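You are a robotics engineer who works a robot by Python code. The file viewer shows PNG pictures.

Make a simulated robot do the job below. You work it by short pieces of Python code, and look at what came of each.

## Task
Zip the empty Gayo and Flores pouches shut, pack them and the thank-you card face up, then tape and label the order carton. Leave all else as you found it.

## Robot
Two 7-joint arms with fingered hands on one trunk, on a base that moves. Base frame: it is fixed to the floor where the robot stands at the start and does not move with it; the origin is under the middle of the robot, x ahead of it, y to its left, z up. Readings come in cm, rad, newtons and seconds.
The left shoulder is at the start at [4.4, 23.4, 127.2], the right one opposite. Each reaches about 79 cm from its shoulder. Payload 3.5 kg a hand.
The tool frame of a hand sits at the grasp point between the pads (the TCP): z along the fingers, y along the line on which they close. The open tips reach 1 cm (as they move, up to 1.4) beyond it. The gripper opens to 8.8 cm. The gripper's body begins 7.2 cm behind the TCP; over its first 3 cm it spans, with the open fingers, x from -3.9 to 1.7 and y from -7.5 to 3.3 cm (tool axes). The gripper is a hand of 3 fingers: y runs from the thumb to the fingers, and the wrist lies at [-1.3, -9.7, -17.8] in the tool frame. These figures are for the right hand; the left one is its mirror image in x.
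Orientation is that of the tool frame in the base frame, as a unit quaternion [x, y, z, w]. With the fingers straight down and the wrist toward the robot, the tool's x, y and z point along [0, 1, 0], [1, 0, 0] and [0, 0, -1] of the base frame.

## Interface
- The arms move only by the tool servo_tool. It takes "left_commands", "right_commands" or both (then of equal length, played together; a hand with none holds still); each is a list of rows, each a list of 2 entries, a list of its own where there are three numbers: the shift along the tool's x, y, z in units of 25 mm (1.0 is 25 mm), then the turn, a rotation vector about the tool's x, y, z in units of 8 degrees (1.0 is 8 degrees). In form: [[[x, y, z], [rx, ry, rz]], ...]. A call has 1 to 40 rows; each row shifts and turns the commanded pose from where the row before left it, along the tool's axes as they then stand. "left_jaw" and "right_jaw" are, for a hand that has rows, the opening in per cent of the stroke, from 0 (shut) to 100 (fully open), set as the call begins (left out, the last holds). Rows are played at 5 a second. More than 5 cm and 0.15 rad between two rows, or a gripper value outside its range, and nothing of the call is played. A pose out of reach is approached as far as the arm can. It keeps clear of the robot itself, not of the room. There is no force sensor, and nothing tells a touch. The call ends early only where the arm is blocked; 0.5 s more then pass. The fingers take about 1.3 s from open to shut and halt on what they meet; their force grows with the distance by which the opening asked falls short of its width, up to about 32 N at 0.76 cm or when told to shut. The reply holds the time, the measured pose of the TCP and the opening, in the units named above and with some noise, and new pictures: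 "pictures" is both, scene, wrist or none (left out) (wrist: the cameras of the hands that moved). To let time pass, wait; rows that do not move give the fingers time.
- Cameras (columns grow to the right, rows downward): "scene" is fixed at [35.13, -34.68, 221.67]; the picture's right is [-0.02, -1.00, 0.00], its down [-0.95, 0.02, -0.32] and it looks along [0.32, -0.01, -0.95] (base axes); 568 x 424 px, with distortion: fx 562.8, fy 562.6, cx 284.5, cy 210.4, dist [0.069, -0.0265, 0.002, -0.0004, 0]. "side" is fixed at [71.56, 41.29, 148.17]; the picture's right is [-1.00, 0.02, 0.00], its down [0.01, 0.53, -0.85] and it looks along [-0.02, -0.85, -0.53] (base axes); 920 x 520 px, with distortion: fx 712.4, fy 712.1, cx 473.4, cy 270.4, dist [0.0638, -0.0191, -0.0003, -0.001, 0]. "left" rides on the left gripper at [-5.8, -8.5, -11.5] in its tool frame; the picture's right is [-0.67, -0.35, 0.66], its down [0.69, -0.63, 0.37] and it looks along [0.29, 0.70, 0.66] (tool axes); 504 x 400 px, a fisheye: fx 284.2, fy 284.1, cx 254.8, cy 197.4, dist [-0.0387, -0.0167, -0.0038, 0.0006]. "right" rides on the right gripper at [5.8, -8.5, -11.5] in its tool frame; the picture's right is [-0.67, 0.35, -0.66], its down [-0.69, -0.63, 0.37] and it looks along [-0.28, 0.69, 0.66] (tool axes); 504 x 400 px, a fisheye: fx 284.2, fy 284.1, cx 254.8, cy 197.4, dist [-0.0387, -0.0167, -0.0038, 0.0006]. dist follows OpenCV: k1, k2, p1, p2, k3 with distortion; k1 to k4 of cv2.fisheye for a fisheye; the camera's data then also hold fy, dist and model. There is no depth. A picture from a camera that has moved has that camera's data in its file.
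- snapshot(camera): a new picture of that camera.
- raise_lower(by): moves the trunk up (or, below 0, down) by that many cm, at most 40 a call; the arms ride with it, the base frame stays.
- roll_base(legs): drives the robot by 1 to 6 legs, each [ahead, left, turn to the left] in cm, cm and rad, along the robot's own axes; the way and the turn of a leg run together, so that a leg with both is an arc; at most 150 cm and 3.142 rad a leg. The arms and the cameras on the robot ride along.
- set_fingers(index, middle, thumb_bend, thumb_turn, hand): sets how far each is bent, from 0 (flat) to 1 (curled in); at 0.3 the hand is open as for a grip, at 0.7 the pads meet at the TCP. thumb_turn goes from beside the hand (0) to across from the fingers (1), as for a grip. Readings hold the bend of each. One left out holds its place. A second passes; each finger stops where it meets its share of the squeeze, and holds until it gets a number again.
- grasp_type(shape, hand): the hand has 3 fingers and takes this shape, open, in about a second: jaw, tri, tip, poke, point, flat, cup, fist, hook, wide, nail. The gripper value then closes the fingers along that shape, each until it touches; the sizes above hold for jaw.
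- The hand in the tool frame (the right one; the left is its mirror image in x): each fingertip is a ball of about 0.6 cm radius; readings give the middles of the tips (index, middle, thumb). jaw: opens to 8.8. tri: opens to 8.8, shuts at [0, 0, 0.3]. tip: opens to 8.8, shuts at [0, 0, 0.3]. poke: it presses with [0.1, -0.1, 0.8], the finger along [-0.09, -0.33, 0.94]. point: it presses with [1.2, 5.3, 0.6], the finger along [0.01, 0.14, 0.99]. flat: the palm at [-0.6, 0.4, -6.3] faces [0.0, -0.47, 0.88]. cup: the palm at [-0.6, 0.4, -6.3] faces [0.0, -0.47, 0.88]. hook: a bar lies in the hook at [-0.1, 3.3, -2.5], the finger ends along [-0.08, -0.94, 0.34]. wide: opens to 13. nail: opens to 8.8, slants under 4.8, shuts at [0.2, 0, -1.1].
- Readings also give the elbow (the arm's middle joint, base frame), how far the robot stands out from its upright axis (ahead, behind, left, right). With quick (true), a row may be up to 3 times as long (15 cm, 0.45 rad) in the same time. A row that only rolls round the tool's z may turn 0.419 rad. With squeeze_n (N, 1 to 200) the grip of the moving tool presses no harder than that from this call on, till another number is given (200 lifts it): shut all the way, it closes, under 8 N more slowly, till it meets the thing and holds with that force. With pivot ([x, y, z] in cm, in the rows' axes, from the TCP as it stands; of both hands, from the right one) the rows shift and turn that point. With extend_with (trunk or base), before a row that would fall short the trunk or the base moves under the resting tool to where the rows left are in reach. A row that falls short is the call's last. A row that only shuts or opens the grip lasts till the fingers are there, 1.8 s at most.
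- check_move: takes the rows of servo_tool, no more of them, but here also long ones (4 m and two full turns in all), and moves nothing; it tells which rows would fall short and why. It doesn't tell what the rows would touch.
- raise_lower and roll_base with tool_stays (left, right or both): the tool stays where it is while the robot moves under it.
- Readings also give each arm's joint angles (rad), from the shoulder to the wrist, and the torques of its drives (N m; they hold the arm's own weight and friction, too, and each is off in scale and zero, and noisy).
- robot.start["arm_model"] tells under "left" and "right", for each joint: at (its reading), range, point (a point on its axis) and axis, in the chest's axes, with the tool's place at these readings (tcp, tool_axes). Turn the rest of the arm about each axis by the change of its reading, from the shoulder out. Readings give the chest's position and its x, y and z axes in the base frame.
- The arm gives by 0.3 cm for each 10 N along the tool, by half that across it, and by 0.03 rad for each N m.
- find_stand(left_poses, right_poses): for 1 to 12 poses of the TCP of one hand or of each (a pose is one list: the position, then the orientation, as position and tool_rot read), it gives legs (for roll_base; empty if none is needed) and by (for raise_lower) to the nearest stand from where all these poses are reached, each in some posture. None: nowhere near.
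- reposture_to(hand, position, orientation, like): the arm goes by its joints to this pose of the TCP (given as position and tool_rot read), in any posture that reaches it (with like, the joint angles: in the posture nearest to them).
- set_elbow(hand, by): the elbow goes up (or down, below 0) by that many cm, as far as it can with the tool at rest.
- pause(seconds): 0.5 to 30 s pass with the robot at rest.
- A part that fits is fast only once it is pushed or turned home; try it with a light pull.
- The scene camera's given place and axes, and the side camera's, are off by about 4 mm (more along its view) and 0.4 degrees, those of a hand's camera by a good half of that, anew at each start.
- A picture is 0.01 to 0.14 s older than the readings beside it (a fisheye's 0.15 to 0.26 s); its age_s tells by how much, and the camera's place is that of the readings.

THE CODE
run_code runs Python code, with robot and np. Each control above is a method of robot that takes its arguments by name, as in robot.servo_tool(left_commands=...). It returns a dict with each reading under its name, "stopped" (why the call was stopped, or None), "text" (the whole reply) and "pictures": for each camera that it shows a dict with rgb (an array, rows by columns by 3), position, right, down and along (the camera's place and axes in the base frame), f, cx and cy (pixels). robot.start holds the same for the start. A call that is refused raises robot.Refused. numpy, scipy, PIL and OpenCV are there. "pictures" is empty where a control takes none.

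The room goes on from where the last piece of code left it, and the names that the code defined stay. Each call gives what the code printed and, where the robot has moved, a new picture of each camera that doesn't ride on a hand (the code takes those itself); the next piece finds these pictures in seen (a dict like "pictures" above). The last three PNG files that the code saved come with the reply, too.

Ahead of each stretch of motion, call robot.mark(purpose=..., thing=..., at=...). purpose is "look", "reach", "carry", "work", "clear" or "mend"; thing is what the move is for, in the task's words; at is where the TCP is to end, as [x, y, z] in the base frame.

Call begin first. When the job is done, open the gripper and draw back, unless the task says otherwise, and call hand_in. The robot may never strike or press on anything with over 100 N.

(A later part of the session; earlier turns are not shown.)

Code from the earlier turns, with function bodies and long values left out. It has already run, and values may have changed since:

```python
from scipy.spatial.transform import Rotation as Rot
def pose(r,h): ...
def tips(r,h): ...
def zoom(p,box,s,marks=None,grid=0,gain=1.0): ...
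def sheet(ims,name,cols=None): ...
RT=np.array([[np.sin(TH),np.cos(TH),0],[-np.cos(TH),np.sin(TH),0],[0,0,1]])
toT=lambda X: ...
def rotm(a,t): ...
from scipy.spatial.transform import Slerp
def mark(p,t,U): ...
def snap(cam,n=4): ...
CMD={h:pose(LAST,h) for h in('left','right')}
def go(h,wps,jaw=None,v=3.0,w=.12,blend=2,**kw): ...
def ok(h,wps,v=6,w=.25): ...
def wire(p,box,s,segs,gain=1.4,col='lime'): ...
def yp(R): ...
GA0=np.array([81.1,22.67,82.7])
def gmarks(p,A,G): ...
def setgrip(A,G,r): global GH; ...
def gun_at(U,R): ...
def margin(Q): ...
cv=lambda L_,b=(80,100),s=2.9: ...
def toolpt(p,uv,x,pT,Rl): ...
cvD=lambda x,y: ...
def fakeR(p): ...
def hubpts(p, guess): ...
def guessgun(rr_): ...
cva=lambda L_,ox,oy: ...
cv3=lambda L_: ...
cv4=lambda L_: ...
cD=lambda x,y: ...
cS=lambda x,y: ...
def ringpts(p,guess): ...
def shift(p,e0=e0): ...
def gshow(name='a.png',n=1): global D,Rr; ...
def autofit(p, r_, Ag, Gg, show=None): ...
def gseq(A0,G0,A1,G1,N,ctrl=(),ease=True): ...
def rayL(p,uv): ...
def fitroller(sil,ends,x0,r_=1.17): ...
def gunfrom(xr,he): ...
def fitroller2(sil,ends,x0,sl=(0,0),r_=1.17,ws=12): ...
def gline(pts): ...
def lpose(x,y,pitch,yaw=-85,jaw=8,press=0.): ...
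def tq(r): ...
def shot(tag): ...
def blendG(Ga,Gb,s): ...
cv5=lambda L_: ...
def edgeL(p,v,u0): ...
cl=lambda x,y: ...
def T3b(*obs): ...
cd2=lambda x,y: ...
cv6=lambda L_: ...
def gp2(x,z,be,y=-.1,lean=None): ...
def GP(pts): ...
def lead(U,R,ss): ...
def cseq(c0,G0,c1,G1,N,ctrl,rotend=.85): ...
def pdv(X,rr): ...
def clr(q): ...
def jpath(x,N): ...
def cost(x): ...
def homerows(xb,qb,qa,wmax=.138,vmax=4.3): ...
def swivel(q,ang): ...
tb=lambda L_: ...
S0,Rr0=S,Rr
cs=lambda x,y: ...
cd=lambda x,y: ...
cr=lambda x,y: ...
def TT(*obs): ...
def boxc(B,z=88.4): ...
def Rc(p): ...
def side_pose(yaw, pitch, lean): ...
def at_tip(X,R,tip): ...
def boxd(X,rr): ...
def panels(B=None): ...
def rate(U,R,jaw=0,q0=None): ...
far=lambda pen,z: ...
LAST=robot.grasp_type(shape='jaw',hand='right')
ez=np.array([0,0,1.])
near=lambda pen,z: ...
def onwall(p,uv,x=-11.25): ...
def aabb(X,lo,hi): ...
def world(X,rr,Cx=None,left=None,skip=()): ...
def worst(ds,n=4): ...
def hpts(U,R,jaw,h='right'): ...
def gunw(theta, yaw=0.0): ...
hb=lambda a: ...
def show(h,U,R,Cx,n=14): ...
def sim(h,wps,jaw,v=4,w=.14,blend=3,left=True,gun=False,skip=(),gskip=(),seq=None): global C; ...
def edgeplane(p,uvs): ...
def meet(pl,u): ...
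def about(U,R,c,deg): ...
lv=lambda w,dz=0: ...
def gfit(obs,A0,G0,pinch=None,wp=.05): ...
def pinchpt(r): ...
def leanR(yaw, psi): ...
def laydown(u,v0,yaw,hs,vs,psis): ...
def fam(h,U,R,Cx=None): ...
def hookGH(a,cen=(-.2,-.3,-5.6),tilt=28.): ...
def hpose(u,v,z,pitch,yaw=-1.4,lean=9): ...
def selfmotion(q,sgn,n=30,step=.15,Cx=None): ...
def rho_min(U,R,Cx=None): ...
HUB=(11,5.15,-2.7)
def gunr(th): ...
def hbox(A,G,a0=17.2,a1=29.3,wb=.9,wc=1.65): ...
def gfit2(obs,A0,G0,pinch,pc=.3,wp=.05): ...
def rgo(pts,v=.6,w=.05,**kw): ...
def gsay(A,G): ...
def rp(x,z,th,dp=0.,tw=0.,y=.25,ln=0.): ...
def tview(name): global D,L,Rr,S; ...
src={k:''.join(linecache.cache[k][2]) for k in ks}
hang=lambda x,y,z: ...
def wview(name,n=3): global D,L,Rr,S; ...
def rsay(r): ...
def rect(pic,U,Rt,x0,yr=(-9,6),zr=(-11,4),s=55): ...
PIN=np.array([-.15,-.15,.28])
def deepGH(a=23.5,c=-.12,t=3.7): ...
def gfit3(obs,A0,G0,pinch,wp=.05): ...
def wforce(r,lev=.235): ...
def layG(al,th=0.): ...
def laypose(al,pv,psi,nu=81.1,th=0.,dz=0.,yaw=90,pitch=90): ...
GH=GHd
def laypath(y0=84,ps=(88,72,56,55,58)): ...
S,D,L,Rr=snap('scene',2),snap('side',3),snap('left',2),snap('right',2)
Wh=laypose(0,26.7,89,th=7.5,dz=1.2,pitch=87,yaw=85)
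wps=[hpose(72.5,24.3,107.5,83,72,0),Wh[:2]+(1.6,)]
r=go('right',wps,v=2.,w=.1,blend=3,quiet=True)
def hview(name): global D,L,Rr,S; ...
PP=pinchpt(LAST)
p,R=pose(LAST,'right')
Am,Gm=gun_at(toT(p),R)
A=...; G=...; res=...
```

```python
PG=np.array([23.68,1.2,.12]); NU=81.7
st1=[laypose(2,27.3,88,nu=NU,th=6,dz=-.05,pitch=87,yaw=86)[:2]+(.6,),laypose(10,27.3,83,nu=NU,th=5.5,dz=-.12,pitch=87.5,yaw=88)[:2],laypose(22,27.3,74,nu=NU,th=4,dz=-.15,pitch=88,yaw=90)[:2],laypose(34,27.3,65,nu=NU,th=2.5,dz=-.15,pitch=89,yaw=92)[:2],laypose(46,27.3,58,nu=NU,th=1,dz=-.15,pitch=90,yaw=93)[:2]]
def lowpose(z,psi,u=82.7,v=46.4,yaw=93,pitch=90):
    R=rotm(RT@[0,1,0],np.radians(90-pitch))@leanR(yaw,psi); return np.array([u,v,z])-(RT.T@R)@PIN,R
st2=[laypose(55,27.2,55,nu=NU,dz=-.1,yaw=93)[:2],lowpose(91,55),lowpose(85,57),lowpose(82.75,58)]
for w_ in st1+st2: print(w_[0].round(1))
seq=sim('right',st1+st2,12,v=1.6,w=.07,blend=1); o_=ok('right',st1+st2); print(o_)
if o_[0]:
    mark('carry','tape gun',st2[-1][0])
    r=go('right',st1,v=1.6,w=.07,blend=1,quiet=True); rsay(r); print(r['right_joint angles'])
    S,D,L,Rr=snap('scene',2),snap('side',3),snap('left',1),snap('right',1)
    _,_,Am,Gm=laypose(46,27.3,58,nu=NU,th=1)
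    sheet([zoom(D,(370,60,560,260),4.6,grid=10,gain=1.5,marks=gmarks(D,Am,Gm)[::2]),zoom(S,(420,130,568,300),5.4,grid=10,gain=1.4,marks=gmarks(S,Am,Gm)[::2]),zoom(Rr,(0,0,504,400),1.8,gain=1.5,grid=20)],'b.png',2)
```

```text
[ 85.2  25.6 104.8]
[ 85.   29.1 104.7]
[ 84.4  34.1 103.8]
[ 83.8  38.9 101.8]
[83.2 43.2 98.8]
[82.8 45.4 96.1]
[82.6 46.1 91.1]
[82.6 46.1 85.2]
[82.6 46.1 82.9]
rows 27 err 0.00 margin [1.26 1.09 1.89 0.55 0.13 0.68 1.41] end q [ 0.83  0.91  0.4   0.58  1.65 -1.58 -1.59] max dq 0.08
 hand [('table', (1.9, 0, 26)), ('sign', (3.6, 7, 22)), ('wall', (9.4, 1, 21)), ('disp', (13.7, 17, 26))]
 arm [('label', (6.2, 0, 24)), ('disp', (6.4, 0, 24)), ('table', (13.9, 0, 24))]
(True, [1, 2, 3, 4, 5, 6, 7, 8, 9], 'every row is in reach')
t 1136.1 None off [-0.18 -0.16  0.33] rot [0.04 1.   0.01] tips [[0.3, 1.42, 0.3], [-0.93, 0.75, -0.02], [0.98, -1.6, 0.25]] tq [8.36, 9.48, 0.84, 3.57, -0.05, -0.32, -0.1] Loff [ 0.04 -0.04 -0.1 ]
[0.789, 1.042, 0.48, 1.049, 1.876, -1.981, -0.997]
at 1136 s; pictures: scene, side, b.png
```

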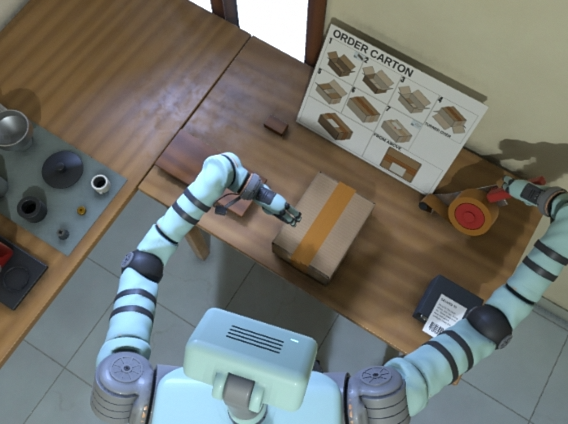

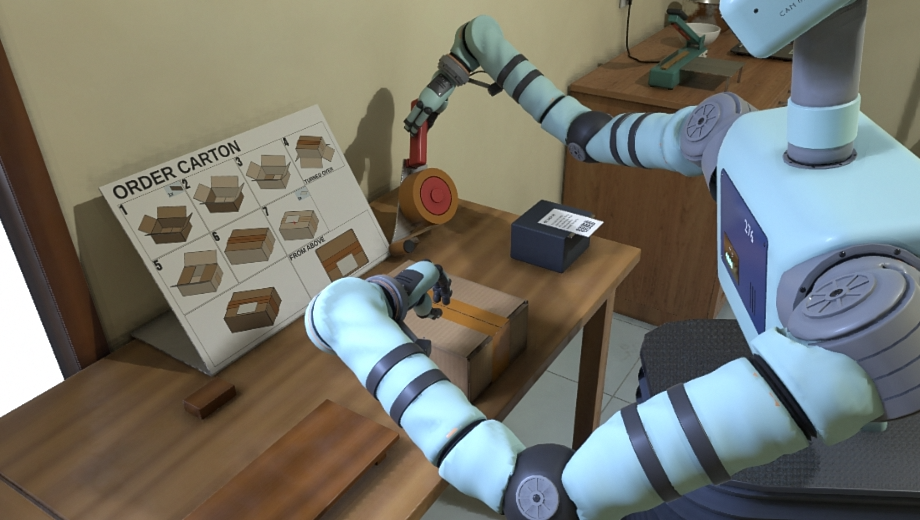

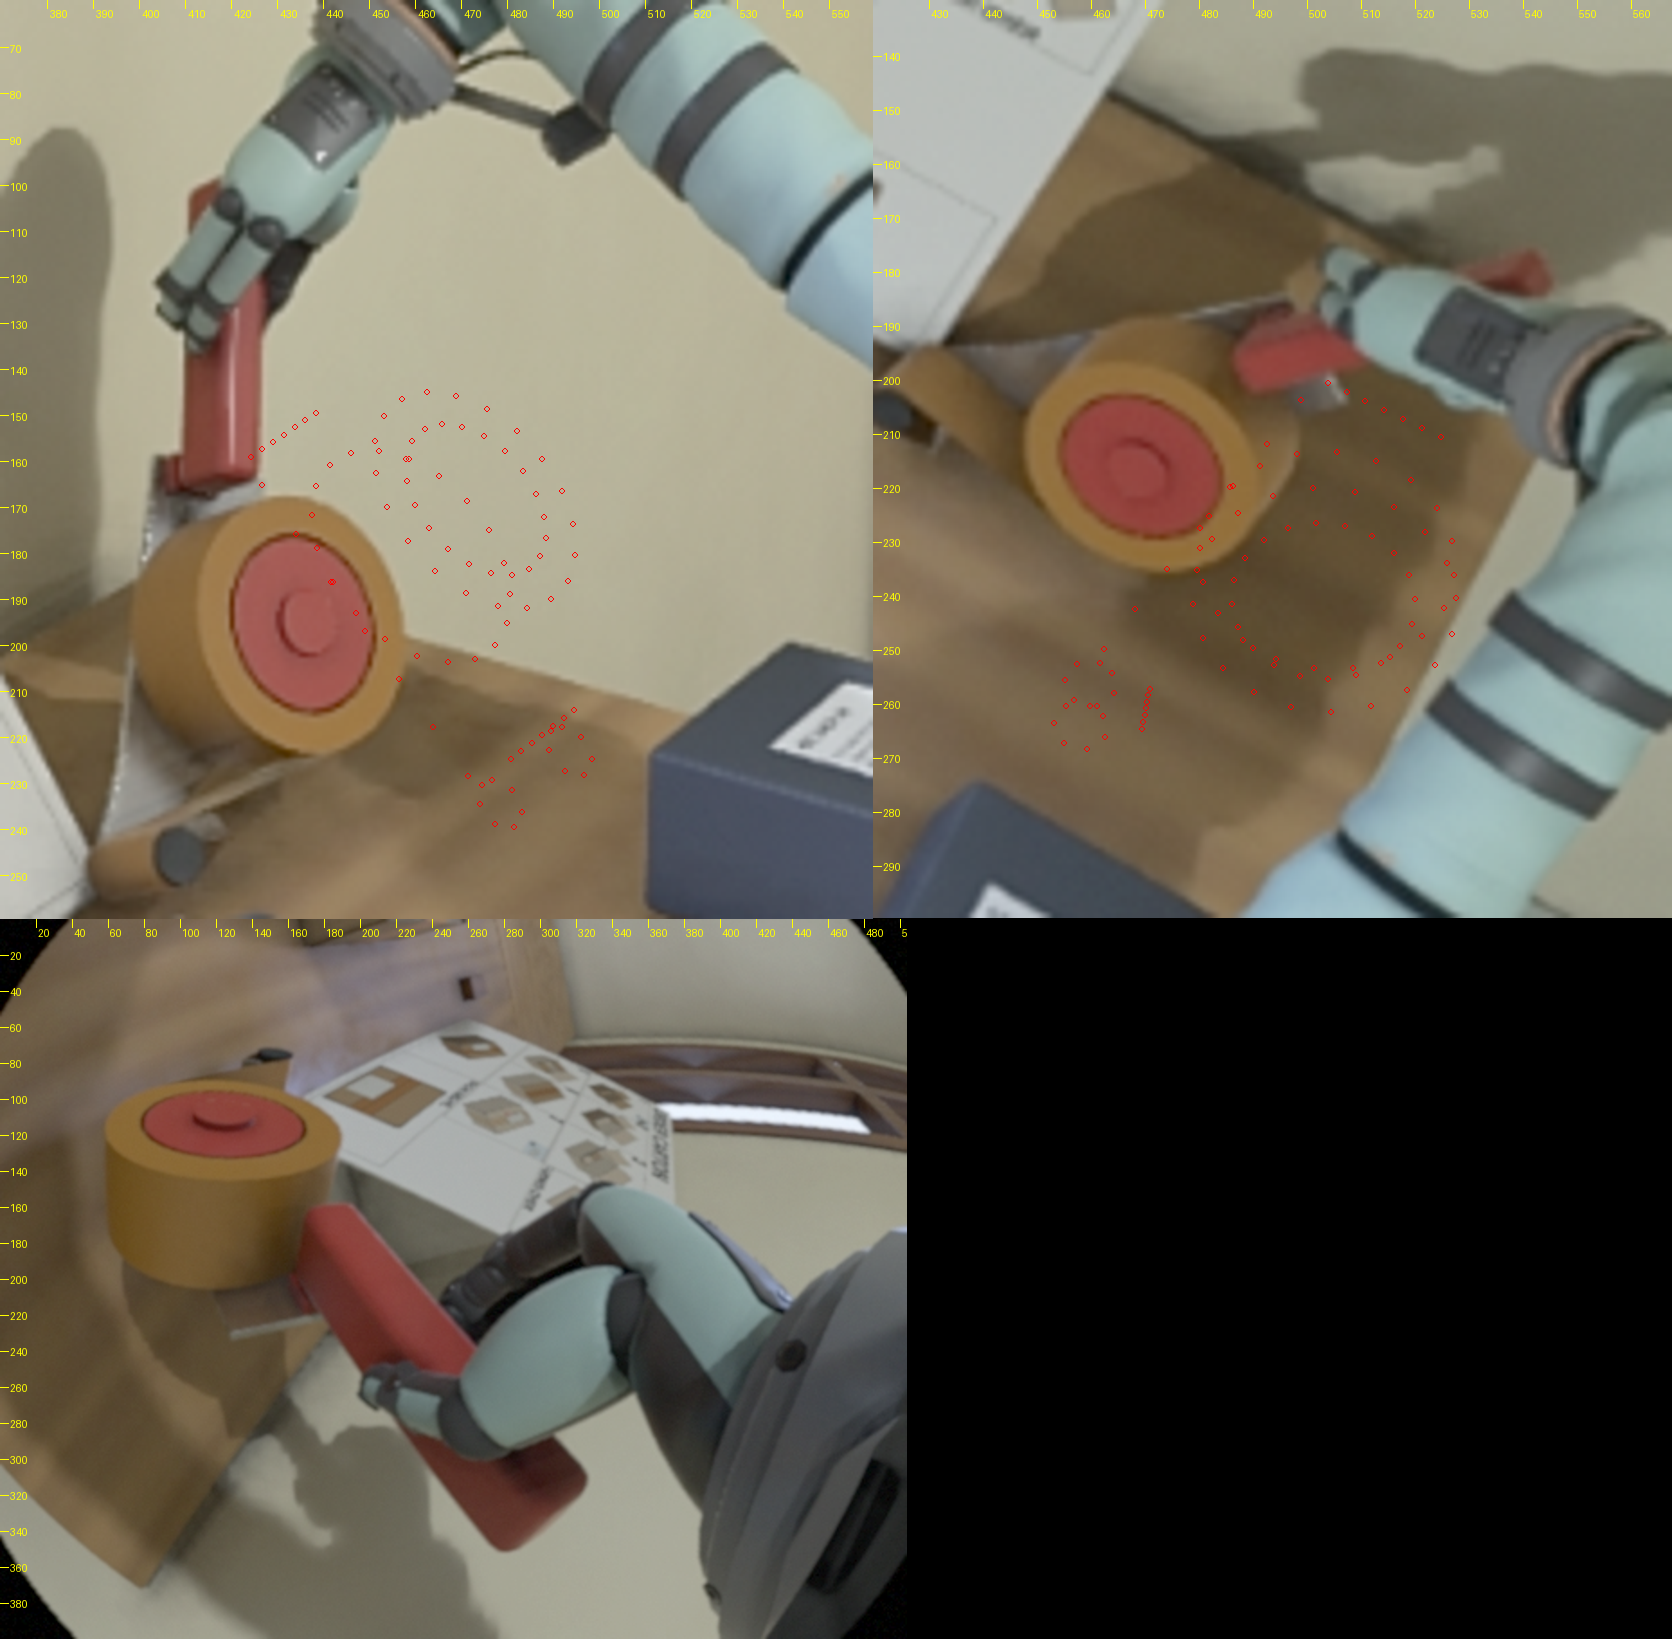

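```python
S,D,L,Rr=snap('scene',4),snap('side',4),snap('left',2),snap('right',3)
PP=pinchpt(LAST); G0=layG(25,35); A0=PP-G0@PG
A,G,res=gfit2([(D,(408.3,245.5),'rt'),(D,(437.5,194.5),HUB),(D,(402.7,159),'pc1'),(S,(468.8,216),HUB,.8),(S,(423,206),'rt',.7),(S,(496,184.5),'pc1',.7),(Rr,(128,231),'pc2',.4),(Rr,(124,111),HUB,.4)],A0,G0,PP,pc=.1,wp=.01)
print(A.round(2),res,'pinch',((PP-A)@G).round(2)); print(G.round(3))
print('roller ends',(A+G@[0,0,2.5]).round(1),(A+G@[0,0,-2.5]).round(1),'tips in gun',[((toT(t)-A)@G).round(2).tolist() for t in tips(LAST,'right')])
p,R=pose(LAST,'right'); print('gun axes in tool',((RT.T@R).T@G).round(2).T.tolist())
sheet([zoom(S,(280,10,568,260),3.3,grid=20,gain=1.2,marks=gmarks(S,A,G)[::2]),zoom(D,(90,80,480,390),2.4,grid=20,gain=1.3,marks=gmarks(D,A,G)[::2]),wire(Rr,(40,50,340,370),2.6,hbox(A,G),1.6),zoom(S0,(280,10,568,260),3.3,grid=20,gain=1.2)],'a.png',2)
```

```text
[67.77 36.64 82.07] [ 0.3  0.1 -1.4  0.8  0.5 -1.   0.9  0.3  0.2 -0.3  0.9 -0.3  0.3 -0.5 -1.  -1.4  0.2 -0.7] pinch [23.63  1.21 -0.02]
[[ 0.61  0.78  0.12]
 [ 0.28 -0.37  0.89]
 [ 0.73 -0.51 -0.45]]
roller ends [68.1 38.9 80.9] [67.5 34.4 83.2] tips in gun [[22.57, -0.08, -0.22], [23.89, -0.38, 0.26], [24.04, 2.64, -0.06]]
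gun axes in tool [[-0.61, -0.62, -0.5], [0.61, -0.77, 0.2], [-0.51, -0.18, 0.84]]
at 1136 s; pictures: a.png
```

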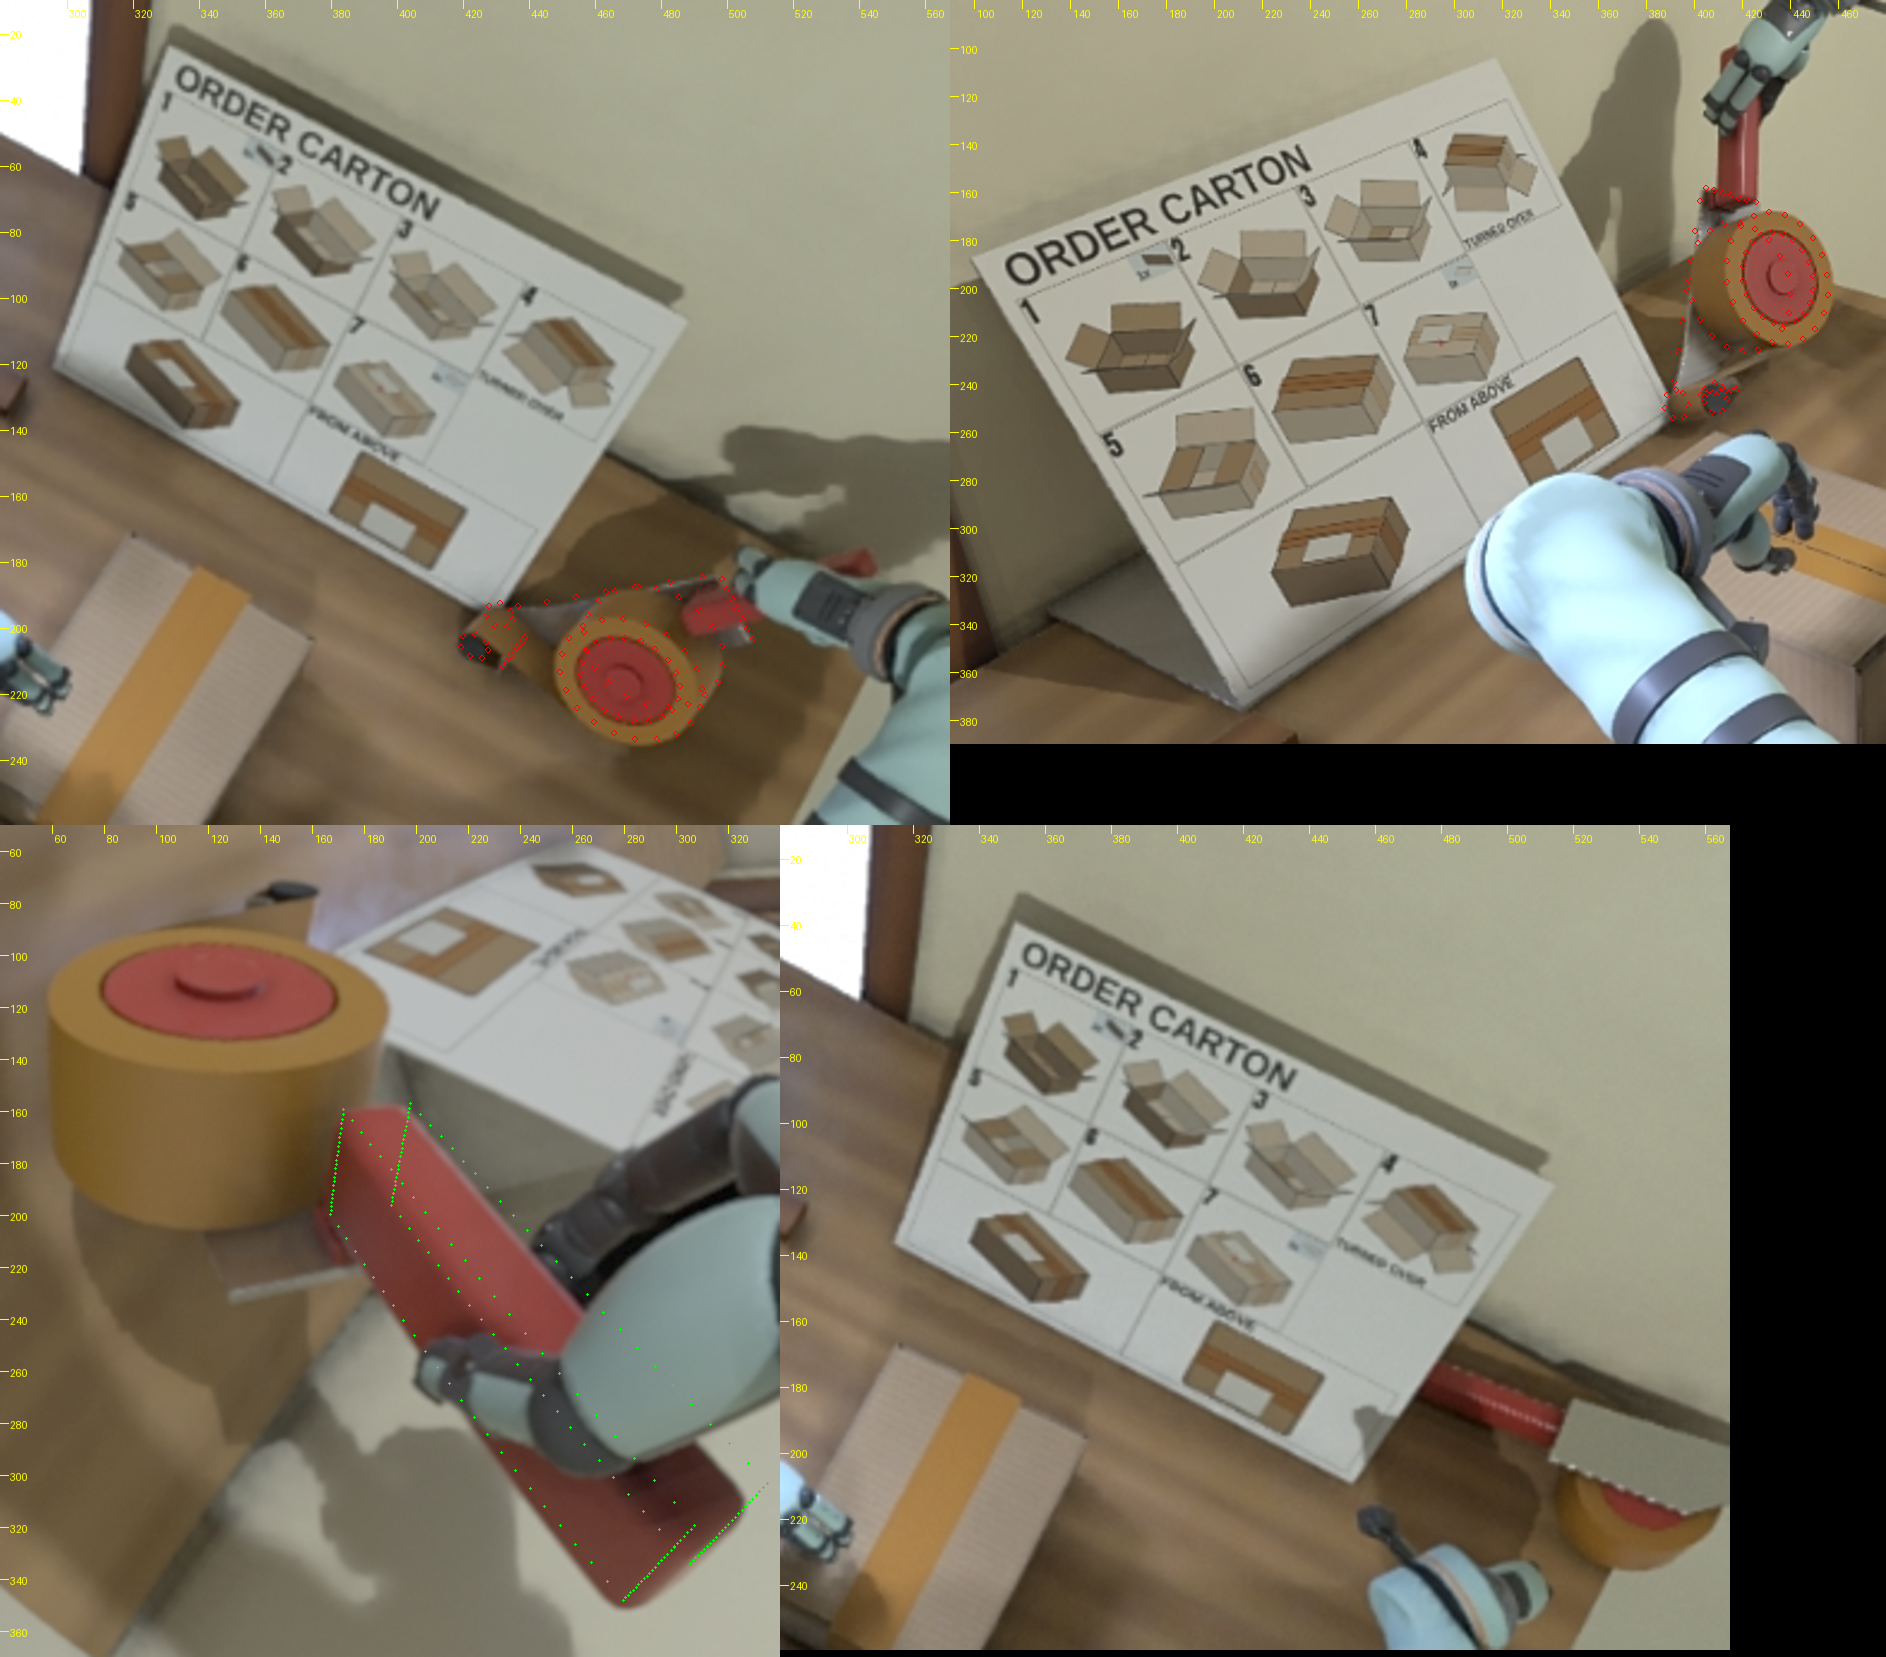

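```python
def layaz(al,phi,piv,yaw,psi,dz=0.):
    G=rotm([0,0,1],np.radians(-phi))@layG(al); pts=np.array([[-1.2,0,2.5],[-.75,0,2.85]]); k=np.argmin((pts@G.T)[:,2])
    A=np.array([piv[0],piv[1],79.85+dz])-G@pts[k]; R=leanR(yaw,psi); return A+G@PG-(RT.T@R)@PIN,R,A,G
print('pivot now',(A+G@[0,0,2.5]-1.2*(ez-G[:,2]*G[2,2])/np.linalg.norm(ez-G[:,2]*G[2,2])).round(1),toT(CMD['right'][0]).round(1))
U0=toT(CMD['right'][0])
k0=(U0+[1.2,-.3,-.1],leanR(66,64)); k1=layaz(52,71,(69.4,38.6),32,76); k2=layaz(68,76,(70.6,38),19,84); k3=layaz(82,80,(71.7,37.4),13,87); k4=layaz(90,80,(72.2,37.2),13,88)
for k in (k1,k2,k3,k4): print(k[0].round(1),k[2].round(1))
wps=[k0,k1[:2],k2[:2],k3[:2],k4[:2]]
seq=sim('right',wps,12,v=1.4,w=.09,blend=1); print(ok('right',wps))
for t in (0,.5,1):
    Rk=Slerp([0,1],Rot.from_matrix([CMD['right'][1],k0[1]]))(t).as_matrix(); nb=G@[.11,.994,0]; print('skew',np.degrees(np.arccos(-(RT.T@Rk)[:,1]@nb)).round(0))
print('skew k1 if the gun stayed',np.degrees(np.arccos(-(RT.T@k1[1])[:,1]@nb)).round(0))
```

```text
pivot now [68.  38.3 79.9] [83.2 43.2 98.8]
[86.7 43.4 97.3] [68.8 38.4 82.6]
[91.7 42.2 91.8] [70.2 37.9 82.8]
[95.2 40.5 86.2] [72.  37.5 82.8]
[96.3 40.4 82.9] [72.9 37.3 82.7]
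rows 27 err 0.00 margin [1.5  1.41 2.09 1.   0.99 0.88 2.  ] end q [ 0.35  1.05  0.39  1.06  1.34 -1.31  0.08] max dq 0.09
 hand [('table', (2.1, 0, 26)), ('sign', (8.2, 6, 0)), ('wall', (9.5, 7, 12)), ('disp', (10.9, 17, 26))]
 arm [('disp', (7.4, 0, 26)), ('label', (7.6, 0, 26)), ('table', (12.1, 0, 26))]
(True, [2, 5, 7, 9, 10], 'every row is in reach')
skew 35.0
skew 27.0
skew 25.0
skew k1 if the gun stayed 43.0
at 1136 s; pictures: scene, side
```

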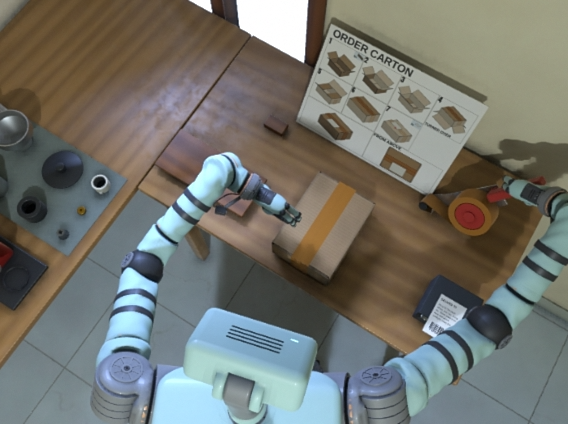

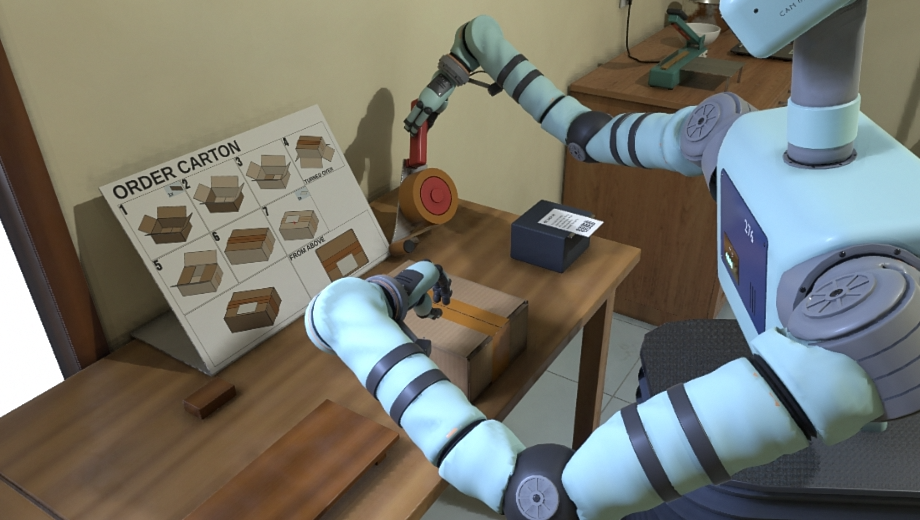

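```python
mark('mend','tape gun',k4[0])
r=go('right',[k0,k1[:2]],v=1.2,w=.09,blend=1,quiet=True); rsay(r)
def lview(name,Am,Gm):
    global S,D,Rr
    S,D,Rr=snap('scene',2),snap('side',2),snap('right',1)
    sheet([zoom(D,(350,60,560,280),4.2,grid=10,gain=1.5,marks=gmarks(D,Am,Gm)[::2]),zoom(S,(400,150,568,310),5.4,grid=10,gain=1.4,marks=gmarks(S,Am,Gm)[::2]),zoom(Rr,(0,0,504,400),1.8,gain=1.5,grid=20)],name,2)
lview('b.png',k1[2],k1[3])
```

```text
t 1139.4 None off [-0.33 -0.04  0.02] rot [-0.39  0.08  0.24] tips [[0.36, 1.09, 0.22], [-0.7, 1.18, 0.08], [-0.28, -1.76, 0.19]] tq [10.11, 13.1, 3.33, 3.46, -0.07, 0.19, 0.03] Loff [ 0.05  0.03 -0.13]
at 1139 s; pictures: scene, side, b.png
```

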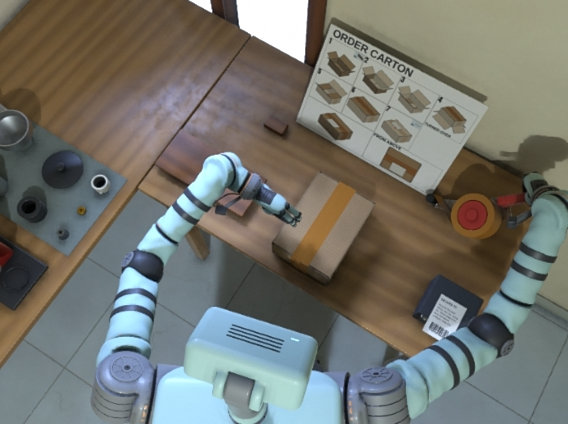

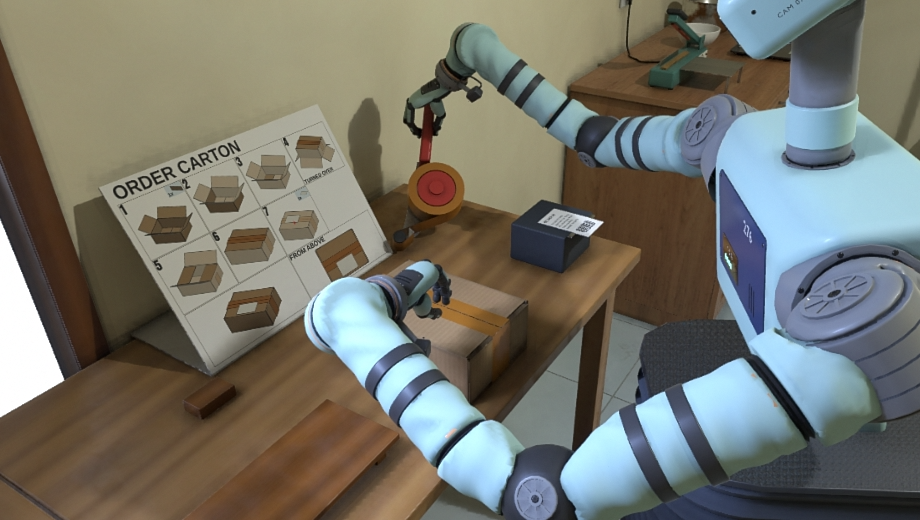

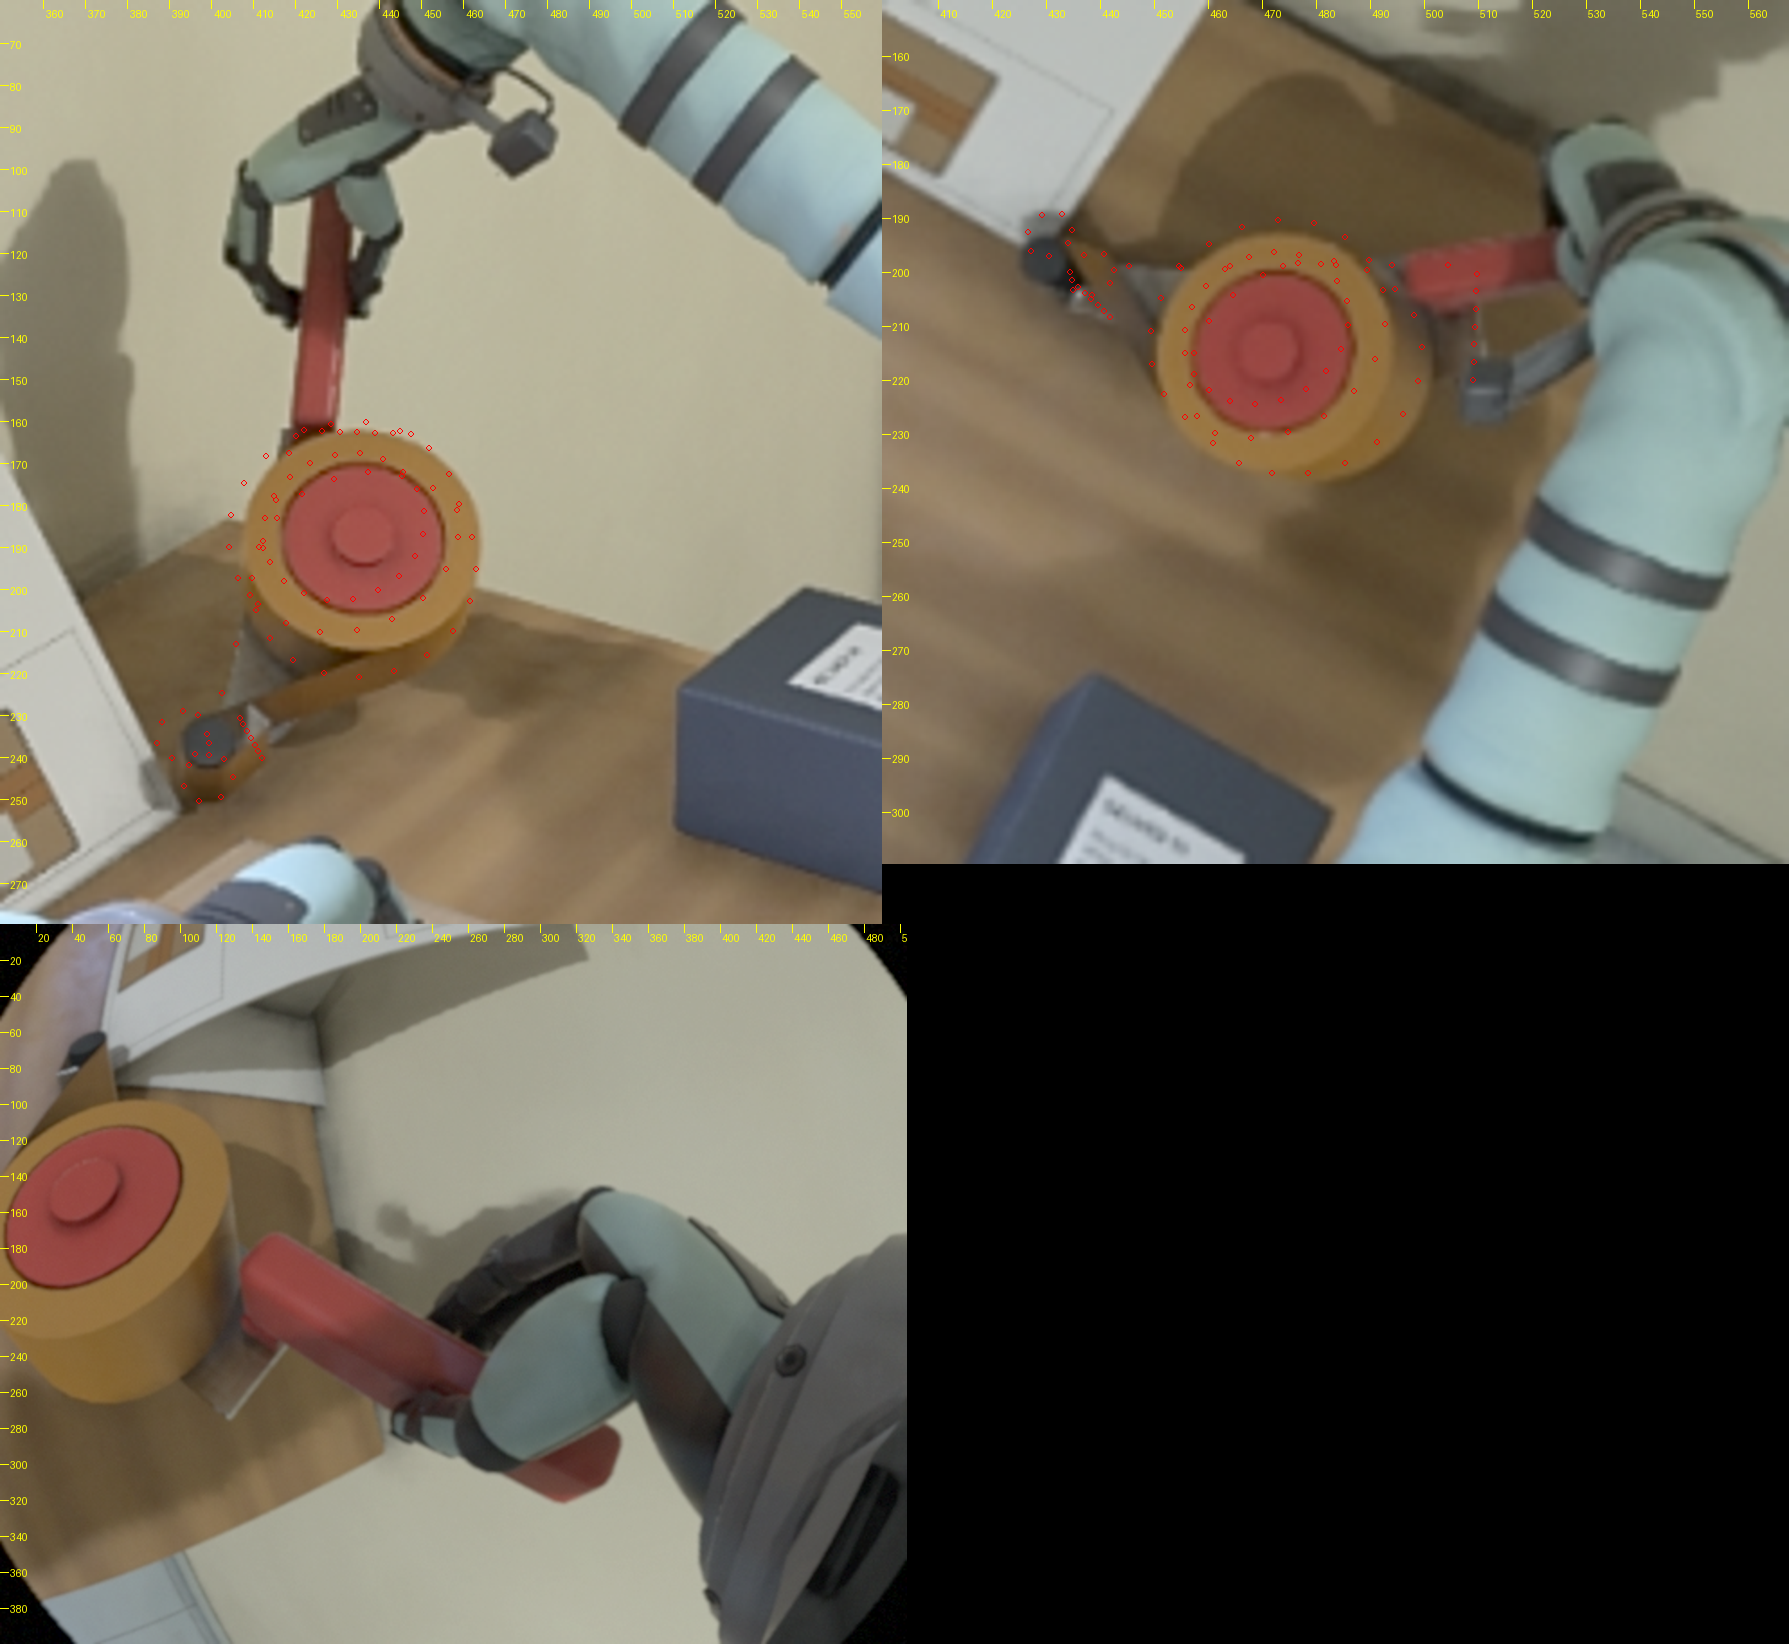

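```python
r=go('right',[k2[:2],k3[:2],(k4[0]+[0,0,-.05],k4[1],.8)],v=1.5,w=.09,blend=2,quiet=True); rsay(r)
lview('c.png',k4[2],k4[3])
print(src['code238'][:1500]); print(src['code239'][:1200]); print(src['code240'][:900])
```

```text
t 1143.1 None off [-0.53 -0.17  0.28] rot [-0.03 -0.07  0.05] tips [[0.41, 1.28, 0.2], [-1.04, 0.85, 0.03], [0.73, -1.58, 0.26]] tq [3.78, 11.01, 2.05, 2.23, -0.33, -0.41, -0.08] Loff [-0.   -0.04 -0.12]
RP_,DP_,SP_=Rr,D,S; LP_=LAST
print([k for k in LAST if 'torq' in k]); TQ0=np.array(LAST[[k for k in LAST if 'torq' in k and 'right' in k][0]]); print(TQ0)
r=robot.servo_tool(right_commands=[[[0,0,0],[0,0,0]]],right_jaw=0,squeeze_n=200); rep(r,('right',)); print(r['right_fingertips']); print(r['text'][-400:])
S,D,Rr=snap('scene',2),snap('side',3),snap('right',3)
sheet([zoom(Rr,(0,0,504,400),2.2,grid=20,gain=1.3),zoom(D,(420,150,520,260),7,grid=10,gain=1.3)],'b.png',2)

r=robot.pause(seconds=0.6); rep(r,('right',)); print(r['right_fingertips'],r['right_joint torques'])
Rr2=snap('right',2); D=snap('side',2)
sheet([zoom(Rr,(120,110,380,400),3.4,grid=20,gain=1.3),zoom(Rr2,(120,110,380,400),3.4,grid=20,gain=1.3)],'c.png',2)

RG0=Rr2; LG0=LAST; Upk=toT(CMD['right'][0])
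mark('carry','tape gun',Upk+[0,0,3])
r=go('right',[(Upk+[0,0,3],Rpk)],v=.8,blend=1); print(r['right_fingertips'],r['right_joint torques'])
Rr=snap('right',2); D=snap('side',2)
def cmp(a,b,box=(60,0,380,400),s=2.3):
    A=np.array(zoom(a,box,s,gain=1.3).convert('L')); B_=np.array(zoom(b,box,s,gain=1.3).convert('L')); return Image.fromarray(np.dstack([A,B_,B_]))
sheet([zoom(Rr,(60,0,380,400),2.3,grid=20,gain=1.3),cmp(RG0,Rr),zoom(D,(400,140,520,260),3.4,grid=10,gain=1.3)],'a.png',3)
at 1143 s; pictures: scene, side, c.png
```

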